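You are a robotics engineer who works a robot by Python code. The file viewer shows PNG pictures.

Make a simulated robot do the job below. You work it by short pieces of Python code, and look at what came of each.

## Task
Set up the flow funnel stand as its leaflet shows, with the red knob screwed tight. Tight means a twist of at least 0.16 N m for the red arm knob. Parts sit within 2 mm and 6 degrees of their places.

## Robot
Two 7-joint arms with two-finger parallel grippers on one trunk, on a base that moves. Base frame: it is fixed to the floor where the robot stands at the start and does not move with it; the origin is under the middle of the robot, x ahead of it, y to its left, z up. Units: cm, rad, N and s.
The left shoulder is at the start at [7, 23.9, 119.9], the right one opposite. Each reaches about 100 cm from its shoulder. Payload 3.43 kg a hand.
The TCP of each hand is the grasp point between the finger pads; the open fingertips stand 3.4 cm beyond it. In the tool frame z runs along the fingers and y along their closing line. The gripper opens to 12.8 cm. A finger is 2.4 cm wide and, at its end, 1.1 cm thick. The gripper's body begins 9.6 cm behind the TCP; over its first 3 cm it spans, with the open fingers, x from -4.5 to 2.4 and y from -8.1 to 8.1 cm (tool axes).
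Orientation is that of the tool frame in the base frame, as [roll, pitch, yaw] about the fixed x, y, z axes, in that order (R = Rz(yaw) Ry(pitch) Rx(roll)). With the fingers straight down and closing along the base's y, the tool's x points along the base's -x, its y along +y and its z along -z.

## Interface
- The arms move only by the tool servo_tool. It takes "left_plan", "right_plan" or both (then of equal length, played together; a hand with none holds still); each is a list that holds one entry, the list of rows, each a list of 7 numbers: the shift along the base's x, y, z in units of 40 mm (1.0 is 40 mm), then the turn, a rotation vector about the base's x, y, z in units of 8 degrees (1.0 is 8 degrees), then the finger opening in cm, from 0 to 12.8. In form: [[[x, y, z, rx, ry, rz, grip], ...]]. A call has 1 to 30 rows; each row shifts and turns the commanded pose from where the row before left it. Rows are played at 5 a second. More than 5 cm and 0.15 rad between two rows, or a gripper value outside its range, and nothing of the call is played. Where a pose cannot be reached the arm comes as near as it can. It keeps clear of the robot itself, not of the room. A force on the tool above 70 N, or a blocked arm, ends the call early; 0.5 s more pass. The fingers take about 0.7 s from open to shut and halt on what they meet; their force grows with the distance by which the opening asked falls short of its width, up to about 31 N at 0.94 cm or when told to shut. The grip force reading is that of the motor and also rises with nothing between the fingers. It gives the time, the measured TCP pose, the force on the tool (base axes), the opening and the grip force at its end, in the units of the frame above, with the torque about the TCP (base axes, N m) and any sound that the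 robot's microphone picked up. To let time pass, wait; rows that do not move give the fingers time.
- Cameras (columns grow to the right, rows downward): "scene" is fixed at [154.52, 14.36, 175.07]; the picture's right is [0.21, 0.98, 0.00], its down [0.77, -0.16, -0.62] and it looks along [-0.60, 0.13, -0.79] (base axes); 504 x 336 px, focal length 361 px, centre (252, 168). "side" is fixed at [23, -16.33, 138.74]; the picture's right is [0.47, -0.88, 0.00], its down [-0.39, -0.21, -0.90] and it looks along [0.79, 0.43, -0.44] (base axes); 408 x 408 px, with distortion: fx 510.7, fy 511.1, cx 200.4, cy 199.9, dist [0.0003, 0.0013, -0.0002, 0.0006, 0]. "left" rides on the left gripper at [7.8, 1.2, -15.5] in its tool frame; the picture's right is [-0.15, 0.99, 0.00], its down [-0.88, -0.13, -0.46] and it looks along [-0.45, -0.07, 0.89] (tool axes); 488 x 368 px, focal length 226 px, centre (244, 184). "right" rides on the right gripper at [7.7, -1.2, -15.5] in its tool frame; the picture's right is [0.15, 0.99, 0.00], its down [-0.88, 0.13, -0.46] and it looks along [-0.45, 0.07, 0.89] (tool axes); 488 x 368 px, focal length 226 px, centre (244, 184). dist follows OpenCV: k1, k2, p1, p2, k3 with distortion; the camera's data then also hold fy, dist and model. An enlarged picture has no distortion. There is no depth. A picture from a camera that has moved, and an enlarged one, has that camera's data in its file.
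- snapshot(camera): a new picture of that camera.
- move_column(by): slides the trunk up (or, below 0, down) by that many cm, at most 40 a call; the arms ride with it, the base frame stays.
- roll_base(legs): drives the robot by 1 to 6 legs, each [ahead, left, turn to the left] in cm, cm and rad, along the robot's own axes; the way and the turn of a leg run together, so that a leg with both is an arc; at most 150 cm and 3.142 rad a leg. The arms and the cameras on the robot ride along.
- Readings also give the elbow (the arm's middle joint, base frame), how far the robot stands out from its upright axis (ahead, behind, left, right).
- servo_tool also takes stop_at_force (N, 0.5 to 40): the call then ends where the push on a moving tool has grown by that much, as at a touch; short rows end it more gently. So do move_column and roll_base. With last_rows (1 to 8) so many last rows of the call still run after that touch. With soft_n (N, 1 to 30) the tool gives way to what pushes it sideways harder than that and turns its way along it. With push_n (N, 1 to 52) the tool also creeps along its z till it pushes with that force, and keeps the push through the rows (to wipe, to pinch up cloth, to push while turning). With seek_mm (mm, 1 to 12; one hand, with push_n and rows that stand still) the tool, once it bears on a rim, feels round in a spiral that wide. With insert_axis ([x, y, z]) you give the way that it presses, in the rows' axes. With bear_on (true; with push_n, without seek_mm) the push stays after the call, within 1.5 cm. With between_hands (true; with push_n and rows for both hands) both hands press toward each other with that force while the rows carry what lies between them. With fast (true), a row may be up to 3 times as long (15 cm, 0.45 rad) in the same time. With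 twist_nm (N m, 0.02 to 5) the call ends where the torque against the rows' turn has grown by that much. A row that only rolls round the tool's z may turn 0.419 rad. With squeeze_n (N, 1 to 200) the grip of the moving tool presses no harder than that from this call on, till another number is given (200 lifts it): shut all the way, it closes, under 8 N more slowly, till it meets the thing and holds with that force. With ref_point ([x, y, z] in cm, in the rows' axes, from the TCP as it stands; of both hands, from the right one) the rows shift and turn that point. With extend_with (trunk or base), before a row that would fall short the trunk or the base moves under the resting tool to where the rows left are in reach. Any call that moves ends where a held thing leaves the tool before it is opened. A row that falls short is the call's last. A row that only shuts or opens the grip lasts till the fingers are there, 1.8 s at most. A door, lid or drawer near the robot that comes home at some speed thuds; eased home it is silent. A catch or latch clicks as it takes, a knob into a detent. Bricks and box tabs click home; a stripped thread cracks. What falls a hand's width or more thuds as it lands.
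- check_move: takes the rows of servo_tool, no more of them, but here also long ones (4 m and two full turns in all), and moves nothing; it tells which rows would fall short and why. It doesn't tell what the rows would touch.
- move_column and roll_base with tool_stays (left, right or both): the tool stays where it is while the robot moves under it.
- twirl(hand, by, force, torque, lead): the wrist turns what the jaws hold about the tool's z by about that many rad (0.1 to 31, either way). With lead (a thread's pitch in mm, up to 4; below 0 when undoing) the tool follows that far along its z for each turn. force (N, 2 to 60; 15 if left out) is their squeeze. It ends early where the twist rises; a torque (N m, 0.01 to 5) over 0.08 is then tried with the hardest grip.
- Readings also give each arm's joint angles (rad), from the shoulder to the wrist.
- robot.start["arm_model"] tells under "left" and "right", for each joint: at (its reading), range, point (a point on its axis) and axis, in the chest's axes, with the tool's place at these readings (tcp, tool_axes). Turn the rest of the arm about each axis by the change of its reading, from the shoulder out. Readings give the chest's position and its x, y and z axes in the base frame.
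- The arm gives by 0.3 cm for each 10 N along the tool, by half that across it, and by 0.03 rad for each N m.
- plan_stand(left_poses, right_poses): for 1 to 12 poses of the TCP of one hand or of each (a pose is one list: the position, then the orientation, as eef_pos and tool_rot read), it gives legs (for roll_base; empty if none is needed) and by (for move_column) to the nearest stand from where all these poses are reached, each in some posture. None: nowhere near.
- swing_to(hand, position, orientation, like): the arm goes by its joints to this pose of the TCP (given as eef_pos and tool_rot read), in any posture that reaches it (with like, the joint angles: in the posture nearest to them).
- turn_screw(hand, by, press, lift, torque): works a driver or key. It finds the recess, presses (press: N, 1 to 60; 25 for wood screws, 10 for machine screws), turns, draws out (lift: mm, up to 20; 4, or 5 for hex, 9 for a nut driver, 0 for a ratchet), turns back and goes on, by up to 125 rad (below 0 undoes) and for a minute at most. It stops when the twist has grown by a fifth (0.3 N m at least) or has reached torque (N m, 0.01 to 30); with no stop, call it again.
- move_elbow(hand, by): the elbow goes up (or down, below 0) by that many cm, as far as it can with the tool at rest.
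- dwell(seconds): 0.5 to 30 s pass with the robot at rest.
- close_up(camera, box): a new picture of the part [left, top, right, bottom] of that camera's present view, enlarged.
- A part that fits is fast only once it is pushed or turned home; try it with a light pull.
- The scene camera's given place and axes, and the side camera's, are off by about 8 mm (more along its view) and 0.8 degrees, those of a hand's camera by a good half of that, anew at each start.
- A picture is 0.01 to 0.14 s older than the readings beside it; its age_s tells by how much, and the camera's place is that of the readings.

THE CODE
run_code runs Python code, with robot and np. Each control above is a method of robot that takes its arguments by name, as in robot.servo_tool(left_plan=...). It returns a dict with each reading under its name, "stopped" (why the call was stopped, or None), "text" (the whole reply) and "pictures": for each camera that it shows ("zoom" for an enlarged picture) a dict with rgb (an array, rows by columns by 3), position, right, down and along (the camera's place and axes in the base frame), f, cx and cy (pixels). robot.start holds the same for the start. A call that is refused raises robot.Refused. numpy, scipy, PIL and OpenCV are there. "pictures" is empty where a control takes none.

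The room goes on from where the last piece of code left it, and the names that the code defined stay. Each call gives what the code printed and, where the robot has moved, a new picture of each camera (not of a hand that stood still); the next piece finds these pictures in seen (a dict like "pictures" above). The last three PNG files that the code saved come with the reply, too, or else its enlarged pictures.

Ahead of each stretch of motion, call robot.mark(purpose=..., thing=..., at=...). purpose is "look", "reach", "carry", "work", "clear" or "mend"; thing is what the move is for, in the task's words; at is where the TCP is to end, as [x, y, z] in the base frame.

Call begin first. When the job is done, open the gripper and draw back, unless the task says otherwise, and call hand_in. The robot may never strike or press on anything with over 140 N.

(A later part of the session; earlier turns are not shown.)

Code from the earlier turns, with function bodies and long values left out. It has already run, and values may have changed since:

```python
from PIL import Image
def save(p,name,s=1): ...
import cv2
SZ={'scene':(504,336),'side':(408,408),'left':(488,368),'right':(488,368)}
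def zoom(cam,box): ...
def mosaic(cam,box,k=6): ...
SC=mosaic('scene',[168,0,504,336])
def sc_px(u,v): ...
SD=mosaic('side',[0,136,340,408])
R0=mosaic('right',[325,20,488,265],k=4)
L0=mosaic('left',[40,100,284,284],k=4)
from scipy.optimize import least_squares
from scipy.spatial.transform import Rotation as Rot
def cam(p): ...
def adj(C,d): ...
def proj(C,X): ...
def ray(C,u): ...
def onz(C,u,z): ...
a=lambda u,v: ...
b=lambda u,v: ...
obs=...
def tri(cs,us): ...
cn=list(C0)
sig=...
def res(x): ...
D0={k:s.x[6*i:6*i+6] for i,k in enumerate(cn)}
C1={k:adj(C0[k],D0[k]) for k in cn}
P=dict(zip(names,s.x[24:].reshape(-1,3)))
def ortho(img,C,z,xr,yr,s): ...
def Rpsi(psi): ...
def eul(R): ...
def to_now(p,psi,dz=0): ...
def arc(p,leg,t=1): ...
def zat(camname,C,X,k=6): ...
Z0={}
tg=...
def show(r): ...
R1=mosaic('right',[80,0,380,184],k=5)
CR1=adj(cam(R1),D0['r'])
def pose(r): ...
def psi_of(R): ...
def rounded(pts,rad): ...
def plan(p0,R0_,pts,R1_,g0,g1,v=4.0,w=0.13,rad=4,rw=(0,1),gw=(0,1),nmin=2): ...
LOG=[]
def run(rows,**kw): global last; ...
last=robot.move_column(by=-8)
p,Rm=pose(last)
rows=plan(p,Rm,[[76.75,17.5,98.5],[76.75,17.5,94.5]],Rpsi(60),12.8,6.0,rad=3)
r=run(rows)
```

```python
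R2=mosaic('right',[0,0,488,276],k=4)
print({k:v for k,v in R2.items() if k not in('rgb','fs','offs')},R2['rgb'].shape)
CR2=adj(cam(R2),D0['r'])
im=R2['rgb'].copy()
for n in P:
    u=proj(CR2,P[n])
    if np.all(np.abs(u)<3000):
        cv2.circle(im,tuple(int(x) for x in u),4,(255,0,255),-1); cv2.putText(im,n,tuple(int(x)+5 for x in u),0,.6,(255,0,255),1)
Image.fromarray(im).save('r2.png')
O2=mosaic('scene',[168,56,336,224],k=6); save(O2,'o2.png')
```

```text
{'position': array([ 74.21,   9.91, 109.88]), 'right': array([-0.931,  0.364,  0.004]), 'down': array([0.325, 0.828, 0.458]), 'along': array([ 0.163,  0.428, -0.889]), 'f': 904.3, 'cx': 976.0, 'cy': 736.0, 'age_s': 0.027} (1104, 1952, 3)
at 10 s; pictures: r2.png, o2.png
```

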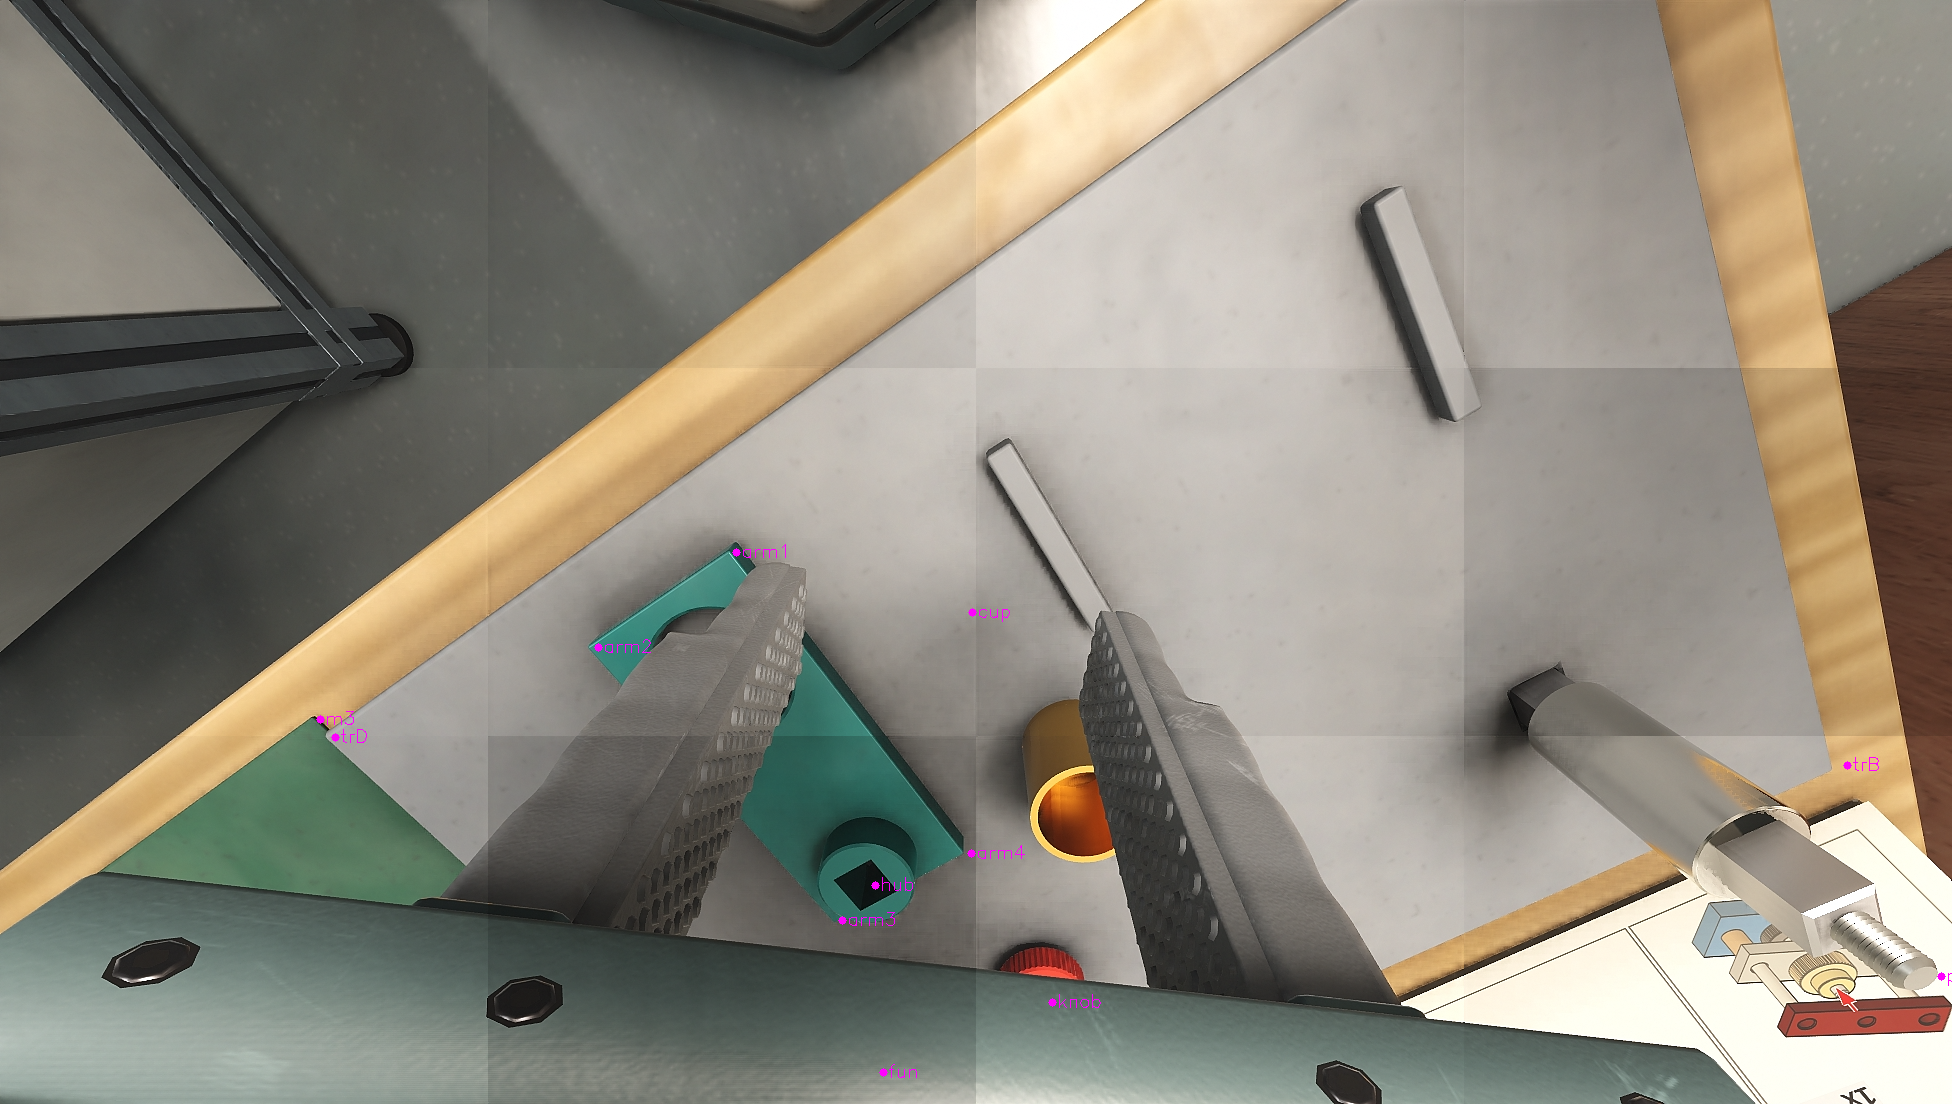

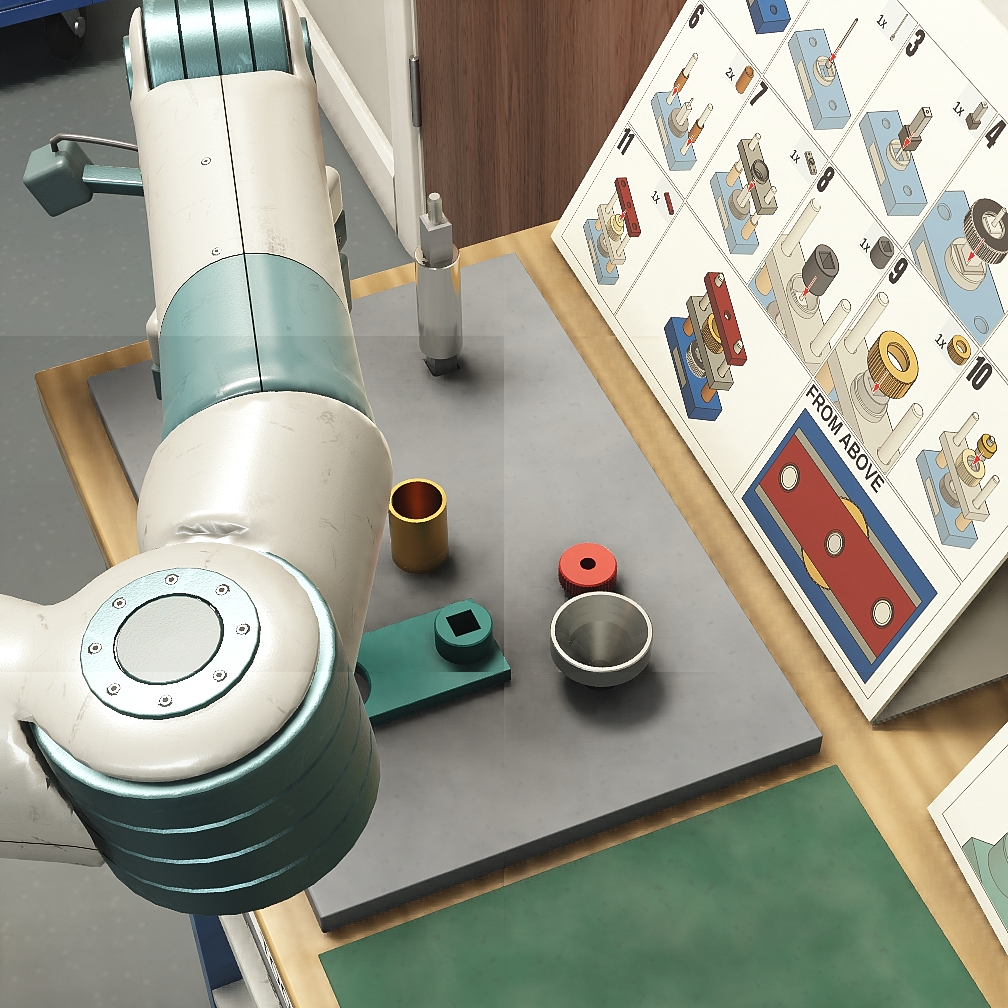

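```python
V={'sc':SC,'sd':SD,'r':R0,'l':L0,'r1':R1,'r2':R2}
kind={'sc':'sc','sd':'sd','r':'r','l':'l','r1':'r','r2':'r'}
def addobs(v,d):
    for n,u in d.items(): obs.setdefault(n,{})[v]=u
addobs('r1',dict(knob=(515,531),hub=(451,259),fun=(324,452),post=(1130,649),trB=(1180,788),trC=(153,665),arm3=(385,305),arm4=(547,329),lf1=(516,865)))
addobs('r2',dict(hub=(864,885),post=(1920,972),trB=(1833,769),trD=(326,735),m3=(312,717),arm1=(729,550),arm2=(589,646),arm4=(963,853)))
obs['lf2'].pop('r'); obs['lf3'].pop('l')
GROUPS=[['trA','trB','trC','trD'],['b1','b2','b3','b4','brec'],['m1','m2','m3'],['arm1','arm2','arm3','arm4']]
def BA(verbose=True):
    global P,D0,CV
    names=[n for n in obs if len(obs[n])>=2]; hv=[v for v in V if kind[v]=='r']; cs={v:cam(V[v]) for v in V}
    X0=np.array([P[n] if n in P else tri([adj(cs[k],D0[kind[k]]) for k in obs[n]],list(obs[n].values())) for n in names])
    nb=24+6*len(hv)
    def cams(x):
        D={k:x[6*i:6*i+6] for i,k in enumerate(cn)}
        return {v:adj(cs[v],D[kind[v]]+(x[24+6*hv.index(v):30+6*hv.index(v)] if v in hv else 0)) for v in V}
    def res(x):
        Cs=cams(x); X=dict(zip(names,x[nb:].reshape(-1,3))); r=[]
        for n in names:
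            for k,u in obs[n].items(): r+=list((proj(Cs[k],X[n])-u)/1.0)
        for i,k in enumerate(cn): r+=list(x[6*i:6*i+6]/sig[k])
        for i,v in enumerate(hv): r+=list(x[24+6*i:30+6*i]/np.array([.04,.04,.04,.0015,.0015,.0015]))
        for g in GROUPS:
            z=np.array([X[n][2] for n in g if n in X]); r+=list((z-z.mean())/0.03)
        return np.array(r)
    s=least_squares(res,np.r_[np.concatenate([D0[k] for k in cn]),np.zeros(6*len(hv)),X0.ravel()],loss='soft_l1',x_scale='jac')
    D0={k:s.x[6*i:6*i+6] for i,k in enumerate(cn)}; CV=cams(s.x); P=dict(zip(names,s.x[nb:].reshape(-1,3)))
    sd=np.sqrt(np.diag(np.linalg.inv(s.jac.T@s.jac)))
    print('cost',s.cost); print(s.x[:nb].reshape(-1,6)*[1,1,1,100,100,100]); print('sd r',sd[12:18])
    if verbose:
        for i,n in enumerate(names): print(n,P[n],sd[nb+3*i:nb+3*i+3],{k:round(float(np.linalg.norm(proj(CV[k],P[n])-u)),1) for k,u in obs[n].items()})
obs['cup2']=dict(sc=(418.5,500.5+336),r2=(1086,814))
BA()
```

```text
cost 32.67040453830041
[[-0.483 -0.042 -0.588 -0.519 -1.195  0.387]
 [ 0.305  0.202  0.208  0.207 -0.577  0.31 ]
 [ 0.395  0.511  0.39   0.296  0.465  0.302]
 [ 0.226 -0.159 -0.188  0.833 -0.842  0.01 ]
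 [-0.006  0.004  0.016 -0.028 -0.112  0.103]
 [-0.01  -0.002 -0.002 -0.039  0.024 -0.043]
 [ 0.023  0.002 -0.011  0.108  0.125 -0.02 ]]
sd r [0.11  0.185 0.288 0.002 0.002 0.003]
trA [57.883  7.432 83.625] [0.083 0.089 0.341] {'sc': 1.0, 'l': 0.3, 'r': 0.6}
trB [52.43  34.859 83.627] [0.118 0.121 0.341] {'sc': 0.2, 'l': 1.0, 'r1': 1.7, 'r2': 0.8}
trC [92.645 42.772 83.63 ] [0.192 0.194 0.342] {'sc': 1.2, 'sd': 0.1, 'r': 0.3, 'l': 1.2, 'r1': 0.2}
trD [98.05  15.431 83.624] [0.187 0.169 0.341] {'sc': 0.1, 'sd': 0.3, 'r': 0.8, 'r2': 0.3}
knob [79.976 33.082 85.406] [0.143 0.145 0.342] {'sc': 0.5, 'sd': 0.8, 'r': 0.4, 'l': 0.9, 'r1': 0.3}
fun [86.077 32.321 87.101] [0.158 0.157 0.34 ] {'sc': 1.0, 'sd': 1.4, 'r': 1.5, 'l': 0.2, 'r1': 2.3}
cup [76.923 17.606 88.112] [0.122 0.119 0.336] {'sc': 0.7, 'sd': 0.3, 'r': 0.8}
hub [83.348 25.499 86.33 ] [0.142 0.138 0.34 ] {'sc': 0.3, 'sd': 0.6, 'r': 0.1, 'l': 0.3, 'r1': 0.4, 'r2': 1.2}
arm1 [82.793 14.635 84.673] [0.138 0.128 0.342] {'sc': 1.1, 'sd': 0.8, 'r2': 0.7}
arm2 [87.985 15.675 84.666] [0.154 0.142 0.342] {'sc': 0.8, 'sd': 0.3, 'l': 0.6, 'r2': 0.2}
arm3 [85.641 27.54  84.662] [0.151 0.149 0.343] {'sc': 0.6, 'l': 1.7, 'r1': 0.3}
arm4 [80.442 26.56  84.678] [0.135 0.135 0.342] {'sc': 1.1, 'sd': 1.9, 'r': 1.0, 'l': 2.6, 'r1': 1.1, 'r2': 0.6}
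post [61.312 28.481 96.514] [0.098 0.108 0.327] {'sc': 0.6, 'sd': 0.6, 'r1': 0.8, 'r2': 0.8}
b1 [114.763  28.054  84.269] [0.248 0.229 0.345] {'sc': 0.8, 'sd': 0.8}
b2 [118.261  37.337  84.271] [0.268 0.25  0.346] {'sc': 0.4, 'sd': 0.6}
b3 [133.199  31.767  84.273] [0.315 0.286 0.347] {'sc': 0.1, 'sd': 0.3}
b4 [129.712  22.493  84.288] [0.297 0.268 0.347] {'sc': 0.5, 'sd': 0.7}
bhub [119.744  31.509  85.646] [0.267 0.246 0.344] {'sc': 0.5, 'sd': 0.5}
brec [126.995  28.787  84.295] [0.291 0.264 0.347] {'sc': 0.6, 'sd': 0.8}
m1 [133.128  21.622  82.292] [0.31  0.278 0.349] {'sc': 0.3, 'sd': 0.5}
m2 [127.537  49.936  82.282] [0.314 0.299 0.349] {'sc': 0.3, 'sd': 0.3}
m3 [99.286 14.953 82.269] [0.194 0.173 0.346] {'sc': 0.6, 'sd': 0.3, 'r2': 0.1}
tab [55.093  4.224 82.115] [0.09  0.088 0.349] {'sc': 0.5, 'l': 1.0, 'r': 0.9}
lf1 [77.222 45.21  86.557] [0.159 0.171 0.342] {'sc': 0.1, 'sd': 0.4, 'r1': 0.6}
lf2 [82.4   46.232 86.574] [0.176 0.183 0.341] {'sc': 0.4, 'sd': 0.4, 'l': 1.0}
lf3 [87.586 47.215 86.587] [0.19  0.196 0.342] {'sc': 0.2, 'sd': 0.3, 'r': 0.6}
cup2 [75.86  24.502 88.066] [0.122 0.132 0.345] {'sc': 1.0, 'r2': 0.4}
at 10 s; pictures: none, as the robot has not moved
```

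```python
p,Rm=pose(last); Cn=cam(R2)
print('mount',Rm.T@(Cn['c']-p),'\n',(Rm.T@Cn['R']).T)
p_,R_=pose(robot.start); Cs_=cam(R0); print('mount',R_.T@(Cs_['c']-p_),'\n',(R_.T@Cs_['R']).T)
MT=dict(c=(Rm.T@(Cn['c']-p)+R_.T@(Cs_['c']-p_))/2,R=Rot.from_matrix([Rm.T@Cn['R'],R_.T@Cs_['R']]).mean().as_matrix())
def toolcam(pic):
    return adj(dict(c=MT['c'],R=MT['R'],f=pic['f'],cx=pic['cx'],cy=pic['cy']),D0['r'])
def ony(C,u,y):
    d=ray(C,u); return C['c']+d*(y-C['c'][1])/d[1]
print(toolcam(R1)['c'])
for pic,us in ((R1,[(407,683),(409,810),(1160,791),(1127,905)]),(R2,[(805,568),(803,668),(1101,612),(1079,700)])):
    print([onz(toolcam(pic),u,3.4) for u in us])
F2=mosaic('right',[165,120,325,240],k=6); save(F2,'f2.png',1.6); print(F2['f'],F2['cx'],F2['cy'],F2['offs'])
z=zat('scene',CV['sc'],P['cup2']); print(proj(adj(cam(z),D0['sc']),P['cup2'])*2); save(z,'z.png',2)
Image.fromarray(np.hstack([R1['rgb'][640:940,260:460],R1['rgb'][740:1040,1080:1280]])).resize((1200,900),Image.LANCZOS).save('f1.png')
```

```text
mount [  7.838  -1.357 -15.533] 
 [[ 0.146  0.989 -0.001]
 [-0.88   0.13  -0.456]
 [-0.451  0.068  0.89 ]]
mount [  7.697  -1.245 -15.532] 
 [[ 0.149  0.989  0.   ]
 [-0.88   0.132 -0.456]
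 [-0.451  0.068  0.89 ]]
[  7.2    -0.817 -15.419]
[array([ 1.168, -6.843,  3.4  ]), array([-1.144, -6.846,  3.4  ]), array([1.137, 6.275, 3.4  ]), array([-1.13 ,  6.301,  3.4  ])]
[array([ 1.188, -3.497,  3.4  ]), array([-1.126, -3.398,  3.4  ]), array([1.139, 2.955, 3.4  ]), array([-1.006,  2.898,  3.4  ])]
1357.0 474.2 384.2 [(0.0, 0.0), (488.0, 0.30000000000001137), (0.30000000000001137, 368.0), (487.9, 368.0)]
[499.691 330.477]
at 10 s; pictures: f2.png, z.png, f1.png
```

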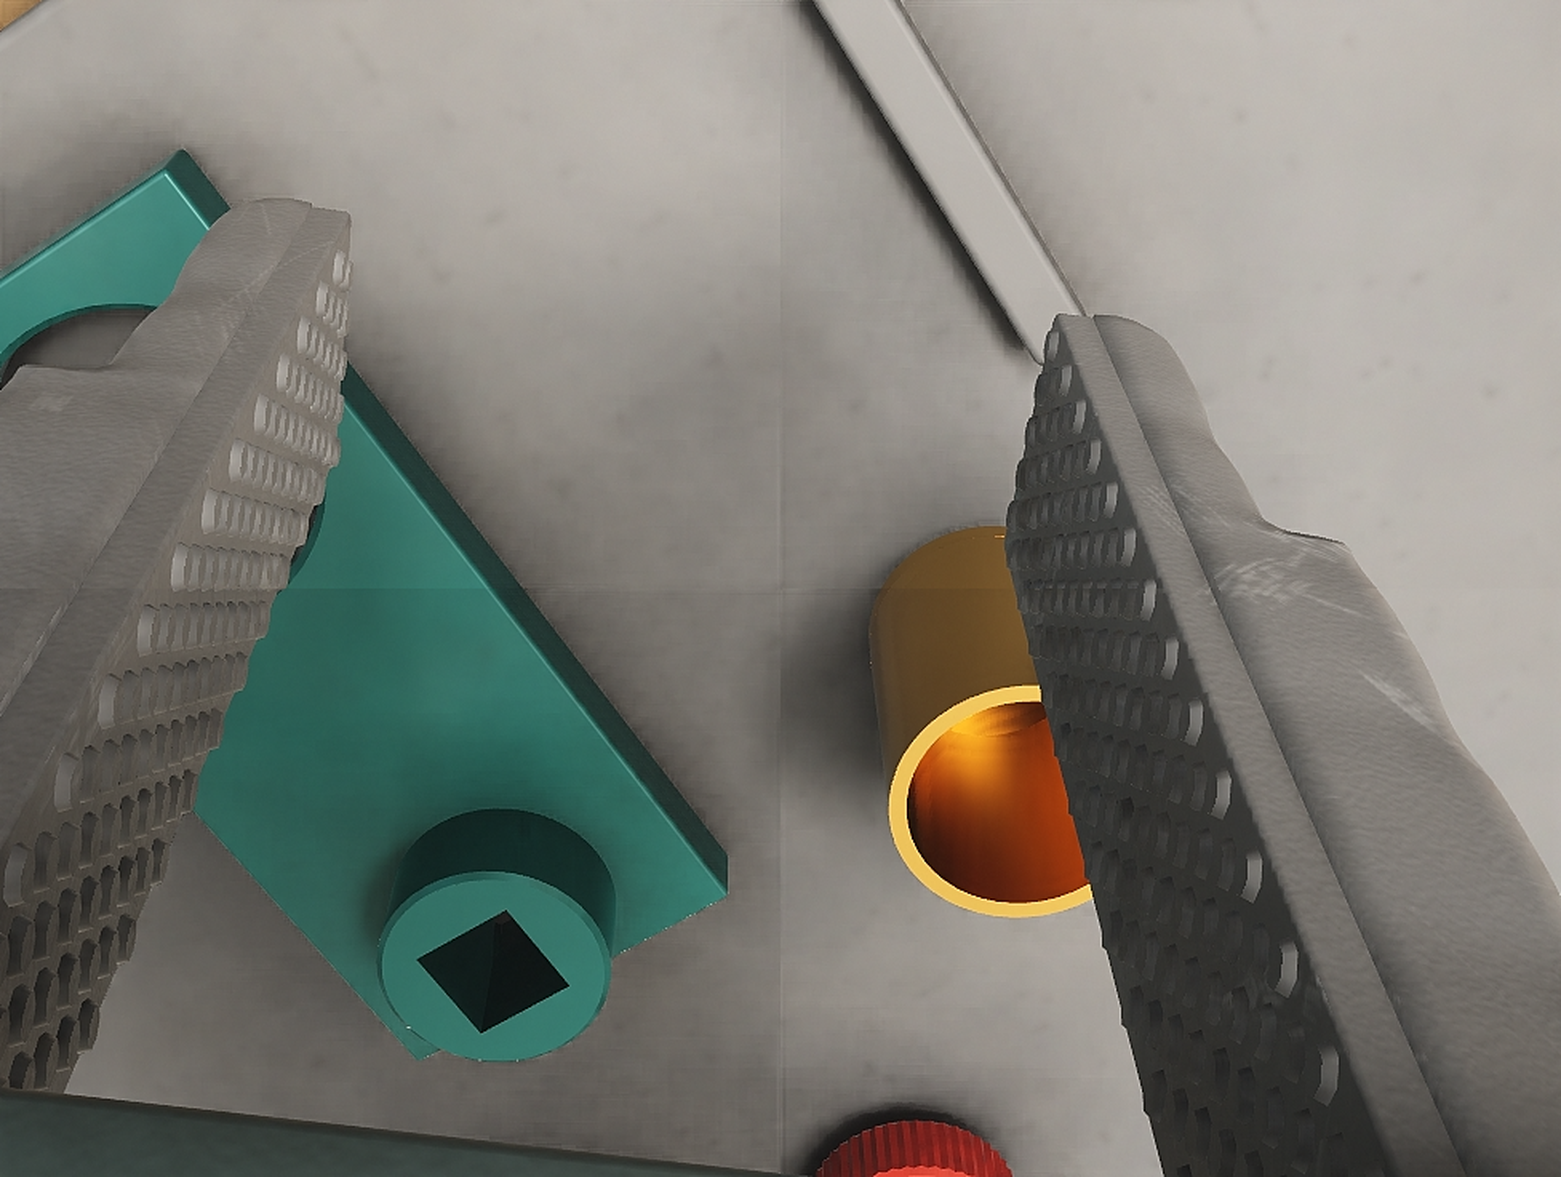

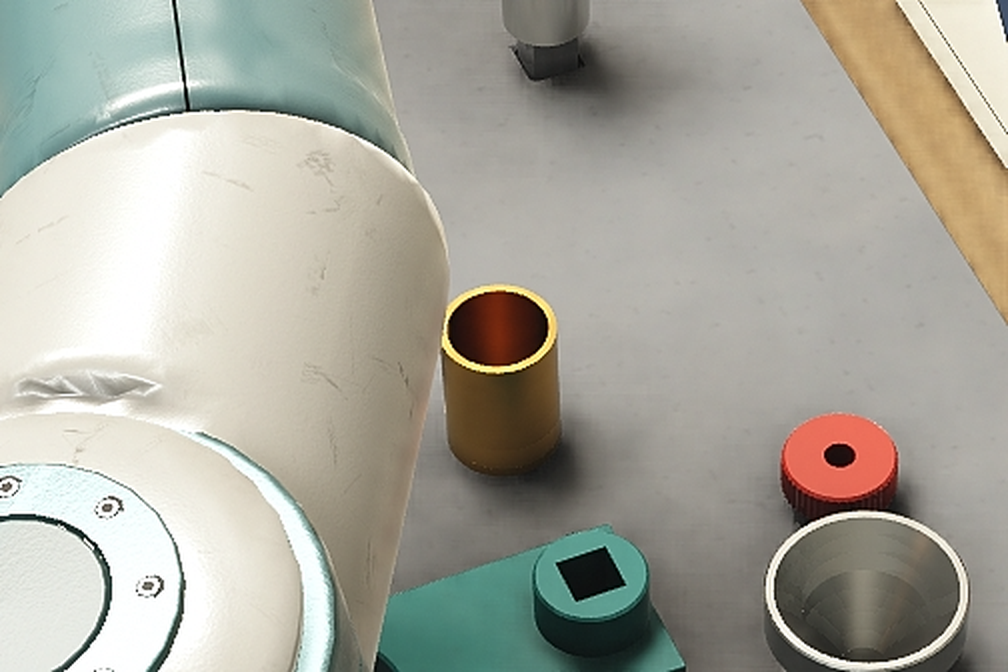

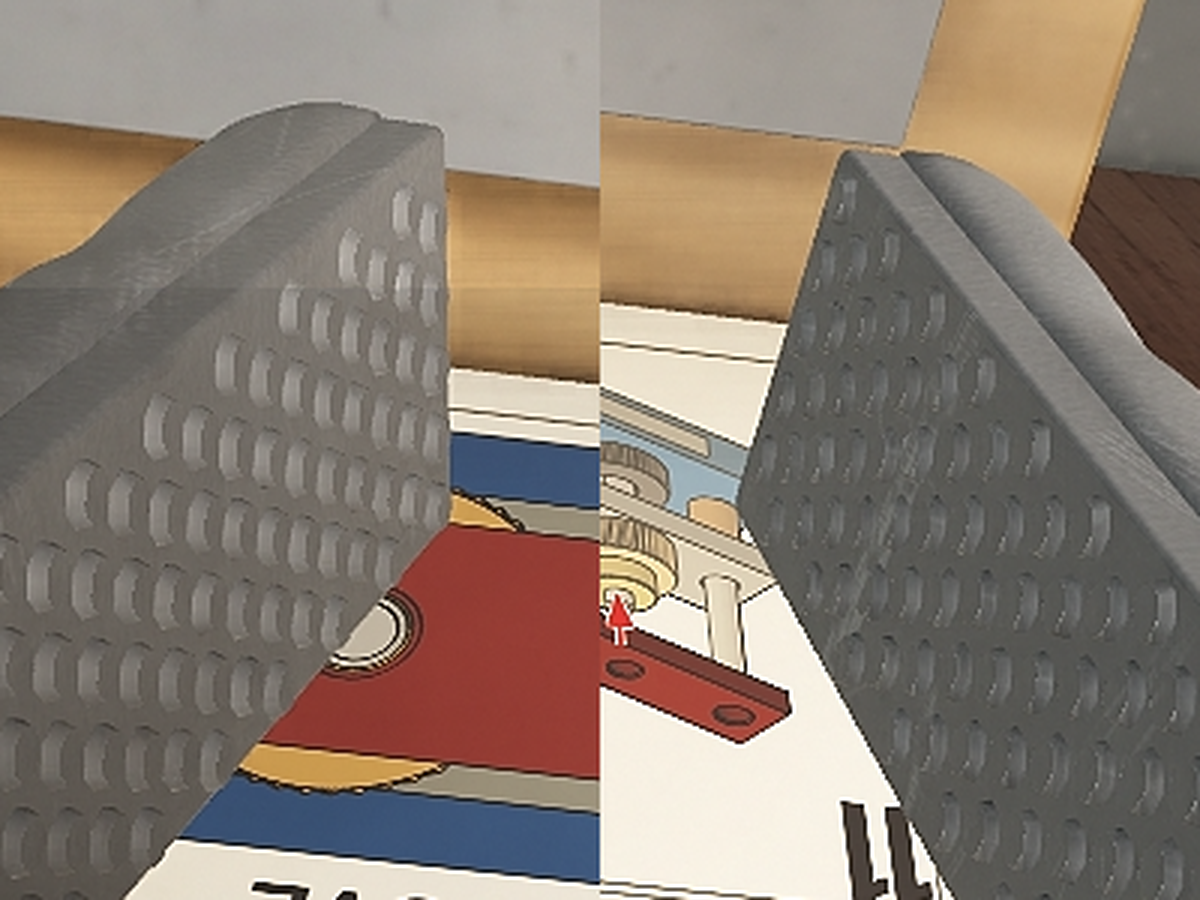

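```python
from scipy.ndimage import map_coordinates, gaussian_filter
RD={'r':pose(robot.start),'r1':(np.array([70.04,31.46,111.92]),Rot.from_euler('xyz',[-3.139,-0.001,-1.397]).as_matrix()),'r2':pose(last)}
def nrm(pic,u): return ((u[0]-pic['cx'])/pic['f'],(u[1]-pic['cy'])/pic['f'])
FING=[(nrm(R1,(260+445/3-.33,640+127/3-.33)),1,-1,12.8),(nrm(R1,(260+448/3-.33,640+528/3-.33)),-1,-1,12.8),
      (nrm(R1,(1080+(843-600)/3-.33,740+149/3-.33)),1,1,12.8),(nrm(R1,(1080+(734-600)/3-.33,740+500/3-.33)),-1,1,12.8),
      (nrm(F2,(352/1.6-.2,212/1.6-.2)),1,-1,6.15),(nrm(F2,(1055/1.6-.2,313/1.6-.2)),1,1,6.15)]
MN=dict(c=np.array([7.84,-1.18,-15.5]),R=MT['R'])
DV={}; SIGPX={}; EXTRA=[]
def toolcam(pic,d=None): return adj(dict(c=MN['c'],R=MN['R'],f=pic['f'],cx=pic['cx'],cy=pic['cy']),D0['r'] if d is None else d)
def compose(T,C):
    D=dict(C); D['c']=T[0]+T[1]@C['c']; D['R']=T[1]@C['R']; return D
def tadj(T,d): return (T[0]+d[:3],Rot.from_rotvec(d[3:]).as_matrix()@T[1])
XF=np.array([1.15,0.1,0,0,0])
def BA(verbose=True):
    global P,D0,CV,TV,XF
    names=[n for n in obs if len(obs[n])>=2]; hv=[v for v in V if kind[v]=='r']; cs={v:cam(V[v]) for v in V}
    X0=np.array([P[n] if n in P else tri([adj(cs[k],D0[kind[k]]) for k in obs[n]],list(obs[n].values())) for n in names])
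    nb=29+6*len(hv); idx={n:i for i,n in enumerate(names)}
    byv={v:([idx[n] for n in names if v in obs[n]],np.array([obs[n][v] for n in names if v in obs[n]],float).reshape(-1,2),np.array([SIGPX.get((n,v),1.0) for n in names if v in obs[n]])) for v in V}
    def cams(x):
        D={k:x[6*i:6*i+6] for i,k in enumerate(cn)}
        T={v:tadj(RD[v],x[29+6*i:35+6*i]) for i,v in enumerate(hv)}
        return {v:compose(T[v],toolcam(V[v],D['r'])) if v in hv else adj(cs[v],D[kind[v]]) for v in V},T
    def res(x):
        Cs,T=cams(x); X=x[nb:].reshape(-1,3); r=[]
        for v,(ii,U,sg) in byv.items(): r.append(((proj(Cs[v],X[ii])-U)/sg[:,None]).ravel())
        for i,k in enumerate(cn): r.append(x[6*i:6*i+6]/sig[k])
        for i,v in enumerate(hv):
            r.append(x[29+6*i:35+6*i]/np.array([.08,.08,.08,.002,.002,.002]))
            r.append((T[v][0]+T[v][1]@(MN['c']+x[26:29])-cs[v]['c'])/.08)
            r.append(Rot.from_matrix(T[v][1]@MN['R']@cs[v]['R'].T).as_rotvec()/.002)
        r.append(x[26:29]/.2)
        Ct=toolcam(dict(f=1,cx=0,cy=0),x[12:18])
        for u,sx,sy,g in FING: r.append((proj(Ct,[sx*x[24],sy*(g/2+x[25]),3.4])-u)*1130/1.5)
        r.append([(x[24]-1.18)/.05,(x[25]-.05)/.05])
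        for g in GROUPS:
            z=np.array([X[idx[n]][2] for n in g if n in idx]); r.append((z-z.mean())/0.03)
        for fn in EXTRA: r.append(np.atleast_1d(fn({n:X[i] for n,i in idx.items()},T)))
        return np.concatenate(r)
    x0=np.r_[np.concatenate([D0[k] for k in cn]),XF,np.concatenate([DV.get(v,np.zeros(6)) for v in hv]),X0.ravel()]
    s=least_squares(res,x0,loss='soft_l1',f_scale=1.5,x_scale='jac')
    D0={k:s.x[6*i:6*i+6] for i,k in enumerate(cn)}; CV,TV=cams(s.x); P=dict(zip(names,s.x[nb:].reshape(-1,3))); XF=s.x[24:29]
    for i,v in enumerate(hv): DV[v]=s.x[29+6*i:35+6*i]
    sd=np.sqrt(np.diag(np.linalg.inv(s.jac.T@s.jac)))
    print('cost %.1f'%s.cost,'n',len(s.fun)-len(s.x),'mount',D0['r']*[1,1,1,100,100,100],'sd',sd[12:18]*[1,1,1,100,100,100],XF)
    for v in (hv if verbose is True else hv[-3:]): print(v,'true-read',DV[v]*[1,1,1,1000,1000,1000],'true-cam',TV[v][0]+TV[v][1]@(MN['c']+XF[2:])-cs[v]['c'],Rot.from_matrix(TV[v][1]@MN['R']@cs[v]['R'].T).as_rotvec()*1000)
    for i,n in enumerate(names):
        if verbose is True or (verbose and n in verbose): print(n,P[n],{k:round(float(np.linalg.norm(proj(CV[k],P[n])-u)),1) for k,u in obs[n].items()})
def withK(C,pic): D=dict(C); D['f'],D['cx'],D['cy']=pic['f'],pic['cx'],pic['cy']; return D
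def edges(img,U,N,w,pol=0,sm=0.8):
    """strongest colour edge along normals N at pixels U within +-w px"""
    t=np.arange(-w,w+.01,.25); Q=U[:,None,:]+t[None,:,None]*N[:,None,:]
    x0,y0=np.maximum(0,Q.reshape(-1,2).min(0).astype(int)-6); x1,y1=Q.reshape(-1,2).max(0).astype(int)+7
    I=gaussian_filter(img[y0:y1,x0:x1].astype(float),(sm,sm,0))
    Tn=np.stack([-N[:,1],N[:,0]],1)[:,None,:]
    S=np.mean([np.stack([map_coordinates(I[...,c],[(Q+o*Tn)[...,1]-y0,(Q+o*Tn)[...,0]-x0],order=3,mode='nearest') for c in range(3)],-1) for o in(-1,0,1)],0)
    G=np.gradient(S,.25,axis=1); g=np.linalg.norm(G,axis=2) if pol==0 else pol*G.sum(2)/1.73
    k=g.argmax(1); ok=(k>0)&(k<len(t)-1)&(g.max(1)>2)&(U[:,0]>2)&(U[:,1]>2)&(U[:,0]<img.shape[1]-3)&(U[:,1]<img.shape[0]-3)
    return U+t[k][:,None]*N,ok
def fitcirc(pic,C,c,rad,ws=(5,2.5),pol=0,ang=None,fixr=False,n=90):
    C=withK(C,pic); c=np.array(c,float)
    th=np.radians(np.linspace(0,360,n,endpoint=False) if ang is None else np.concatenate([np.arange(a0,a1,360/n) for a0,a1 in ang]))
    e=np.stack([np.cos(th),np.sin(th),0*th],1)
    for w in ws:
        U=proj(C,c+rad*e); Tn=proj(C,c+rad*(e+.001*np.cross([0,0,1],e)))-U; N=np.stack([Tn[:,1],-Tn[:,0]],1); N/=np.linalg.norm(N,axis=1)[:,None]
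        N*=np.sign(((U-proj(C,c))*N).sum(1))[:,None]
        E,ok=edges(pic['rgb'],U,N,w,pol); W=np.array([onz(C,u,c[2]) for u in E[ok]]); r0=rad
        s=least_squares(lambda x:np.r_[np.hypot(W[:,0]-x[0],W[:,1]-x[1])-(r0 if fixr else x[2])],[c[0],c[1],rad],loss='cauchy',f_scale=.012)
        c[:2]=s.x[:2]; rad=r0 if fixr else s.x[2]
    return dict(c=c,r=rad,u=proj(C,c),E=E[ok],mad=float(np.median(np.abs(s.fun))),n=int(ok.sum()))
def view(pic,ctr,half,s,pts=(),lines=()):
    x0,y0=int(ctr[0]-half[0]),int(ctr[1]-half[1])
    M=np.float32([[s,0,-x0*s],[0,s,-y0*s]]); im=cv2.warpAffine(np.ascontiguousarray(pic['rgb']),M,(int(2*half[0]*s),int(2*half[1]*s)),flags=cv2.INTER_CUBIC)
    cols=[(255,0,255),(0,255,0),(0,128,255),(255,255,0),(255,0,0)]
    for i,Q in enumerate(pts):
        for u in np.reshape(Q,(-1,2)): cv2.circle(im,(int(round((u[0]-x0)*s)),int(round((u[1]-y0)*s))),1,cols[i%5],-1)
    cv2.putText(im,f'{x0},{y0} x{s}',(3,12),0,.45,(255,255,0),1)
    return im
def pf(n,f): print(n,f['c'],'r %.3f mad %.3f n %d'%(f['r'],f['mad'],f['n']))
BA(['cup2','brec','trD'])
f1=fitcirc(SC,CV['sc'],P['cup'],1.55); f2=fitcirc(z,CV['sc'],P['cup2'],1.55); f3=fitcirc(F2,CV['r2'],P['cup2'],1.55,ang=[(-110,80)],ws=(8,3),pol=-1)
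f4=fitcirc(SC,CV['sc'],P['brec'],1.8,ws=(2.5,1.5),pol=1)
for n,f in zip('abcd',(f1,f2,f3,f4)): pf(n,f)
Image.fromarray(np.hstack([view(z,f2['u'],(50,50),5,[f2['E']]),view(F2,f3['u'],(125,125),2,[f3['E']]),view(SC,f4['u'],(50,50),5,[f4['E']])])).save('v.png')
```

```text
cost 43.4 n 141 mount [0.51  0.595 0.618 0.413 0.594 0.318] sd [0.036 0.045 0.101 0.201 0.163 0.154] [ 1.183  0.079 -0.002 -0.011 -0.016]
r true-read [ 0.057 -0.031 -0.025 -0.488  0.555  0.194] true-cam [-0.076  0.029 -0.036] [-0.032  0.744 -0.848]
r1 true-read [-0.08  -0.084 -0.002  0.099  0.98   0.287] true-cam [0.103 0.09  0.001] [ 1.668 -0.401  0.586]
r2 true-read [ 0.08  -0.054  0.042 -0.567  0.62  -0.27 ] true-cam [-0.057  0.039  0.032] [-0.627  0.128  0.771]
trD [97.916 15.661 83.49 ] {'sc': 0.3, 'sd': 0.3, 'r': 0.8, 'r2': 0.2}
brec [126.82   29.013  84.155] {'sc': 0.5, 'sd': 0.8}
cup2 [75.756 24.714 87.927] {'sc': 0.9, 'r2': 0.4}
a [76.784 17.748 87.969] r 1.380 mad 0.001 n 90
b [75.637 24.656 87.927] r 1.377 mad 0.001 n 90
c [75.753 24.739 87.927] r 1.600 mad 0.000 n 48
d [126.778  29.015  84.155] r 1.743 mad 0.001 n 90
at 10 s; pictures: v.png
```

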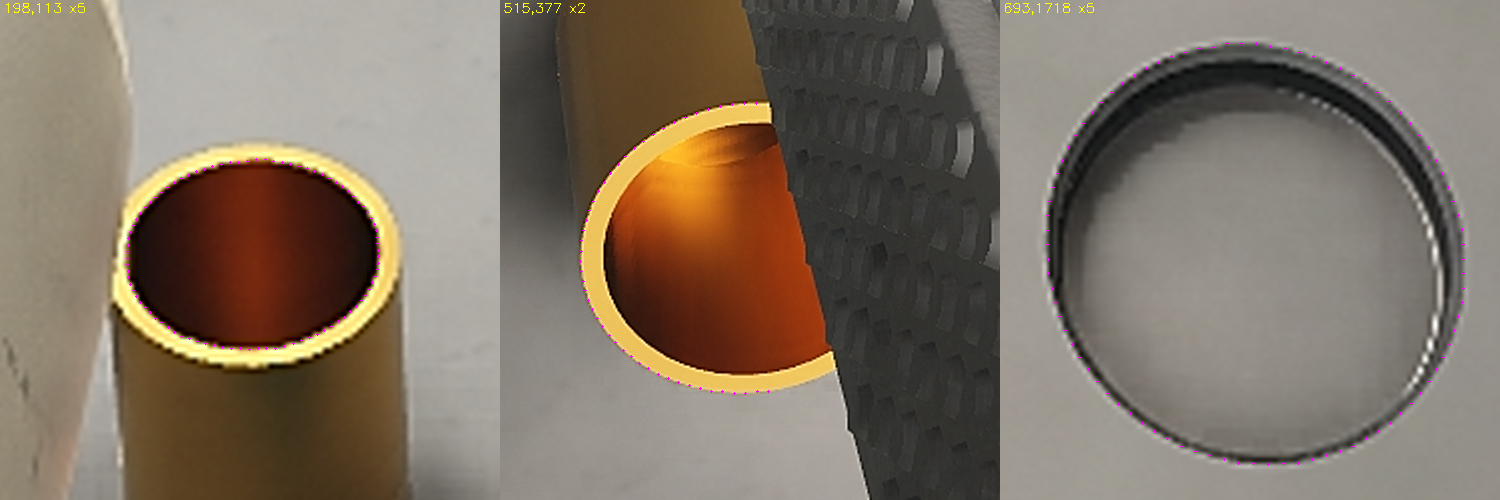

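```python
robot.mark(purpose='reach',thing='cup',at=[75.75,24.72,88.6])
p,Rm=TV['r2']
rows=plan(p,Rm,[[75.75,24.72,94.2],[75.75,24.72,88.6]],Rpsi(60),6.0,6.0,v=3,rad=2.5); print(len(rows))
r=run(rows)
def handview(name,box=(0,0,488,276),k=4):
    V[name]=mosaic('right',list(box),k=k); kind[name]='r'; RD[name]=pose(last)
    C=cam(V[name]); Rc=C['R']@MN['R'].T; Rr=Rot.from_matrix([Rc,RD[name][1]]).mean().as_matrix()
    TV[name]=((RD[name][0]+C['c']-Rr@(MN['c']+XF[2:]))/2,Rr); CV[name]=compose(TV[name],toolcam(V[name]))
    print(name,'read',RD[name][0],'cam',C['c']-Rr@(MN['c']+XF[2:]),'psi %.2f'%psi_of(Rr),'z axis',Rr[:,2])
    return V[name]
def overlay(name,fn=None):
    im=V[name]['rgb'].copy()
    for n in P:
        if ((P[n]-CV[name]['c'])@CV[name]['R'])[2]<1: continue
        u=proj(CV[name],P[n])
        if np.all(np.abs(u)<4000):
            cv2.circle(im,tuple(int(round(x)) for x in u),2,(255,0,255),-1); cv2.putText(im,n,tuple(int(x)+8 for x in u),0,.5,(255,0,255),1)
    Image.fromarray(im).save(fn or name+'.png')
handview('r3'); overlay('r3')
```

```text
7
time_s: 12.2
right_eef_pos: [75.62, 24.66, 88.69]
right_tool_rot: [3.14, -0.001, -2.096]
right_force: [0.2, -0.1, -0.4]
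right_moment: [-0.01, 0.0, 0.04]
right_opening: 6.15
right_grip_force: 0.0
right_joint angles: [1.63, 0.565, -1.639, 1.74, -1.532, 1.524, -1.267]
right_elbow: [107.73, 13.12, 114.03]
right joints allow a turn about the tool's z of: [4.189, -1.571]
chest position: [72.14, -38.01, 111.94]
r3 read [75.62 24.66 88.69] cam [75.602 24.536 88.672] psi 59.85 z axis [-0.002  0.001 -1.   ]
at 12 s; pictures: scene, right, side, r3.png
```

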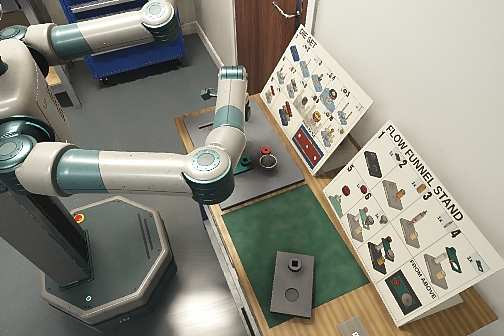

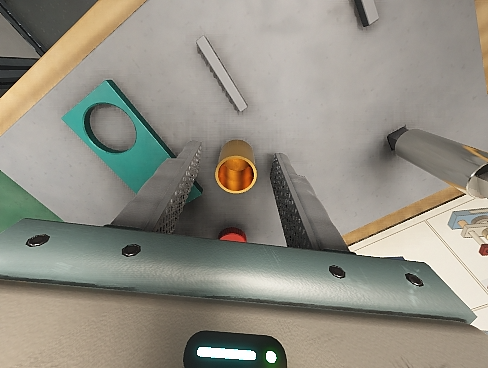

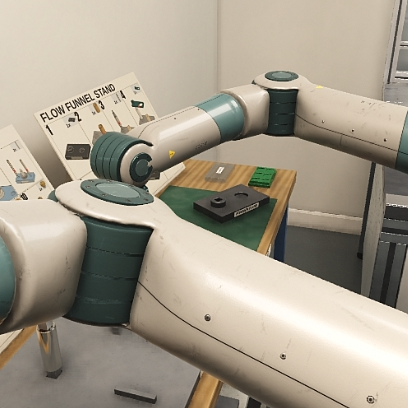

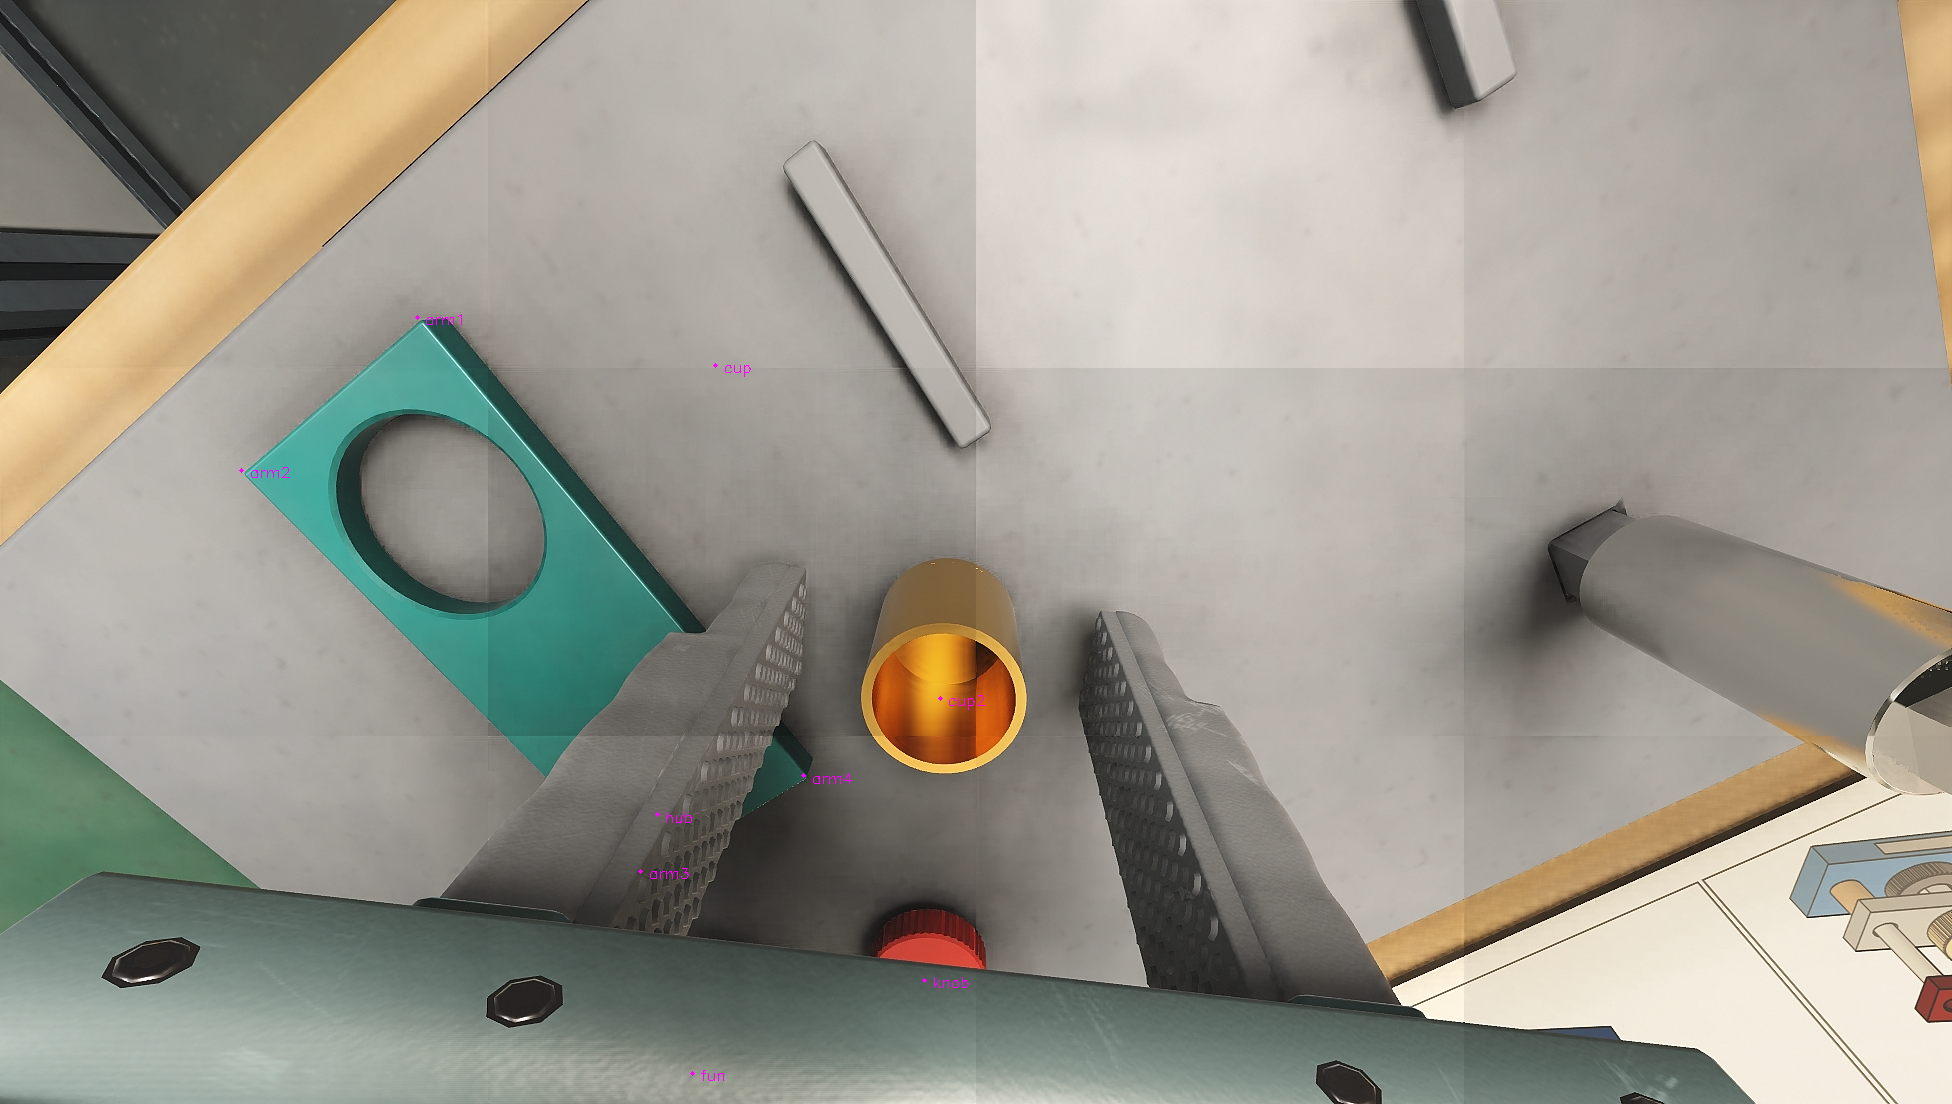

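```python
r=run([[0,0,0,0,0,0,0.0]],squeeze_n=20)
assert 2.7<r['right_opening']<3.5
robot.mark(purpose='carry',thing='cup',at=[126.8,29.0,88.9])
p,Rm=TV['r3']
rows=plan(p,Rm,[[p[0],p[1],96.5],[126.8,29.0,96.5],[126.8,29.0,91.3]],Rpsi(-20.5),0,0,v=4.5,rad=[5,4],rw=(.05,.9)); print(len(rows))
r=run(rows)
handview('r4'); overlay('r4')
```

```text
time_s: 13.8
right_eef_pos: [75.61, 24.7, 88.67]
right_tool_rot: [3.141, -0.004, -2.099]
right_force: [1.1, -0.4, 0.4]
right_mean force: [0.07, -0.04, -0.02]
right_moment: [-0.01, 0.0, -0.04]
right_opening: 3.1
right_grip_force: 18.1
right_joint angles: [1.63, 0.564, -1.639, 1.735, -1.529, 1.524, -1.271]
right_elbow: [107.78, 13.53, 113.92]
right joints allow a turn about the tool's z of: [4.189, -1.571]
chest position: [72.15, -38.02, 111.94]
17
time_s: 18.1
right_eef_pos: [126.94, 28.88, 91.37]
right_tool_rot: [-3.136, -0.001, 2.779]
right_force: [0.8, -0.4, -0.3]
right_moment: [0.02, 0.0, -0.02]
right_opening: 3.1
right_grip_force: 18.1
right_joint angles: [1.719, 1.267, -1.679, 1.314, -1.534, 1.614, -0.99]
right_elbow: [130.92, -4.97, 113.88]
right joints allow a turn about the tool's z of: [4.014, -1.92]
chest position: [72.35, -38.07, 111.8]
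r4 read [126.94  28.88  91.37] cam [127.055  28.895  91.385] psi -20.76 z axis [-0.004 -0.005 -1.   ]
at 18 s; pictures: scene, right, side, r4.png
```

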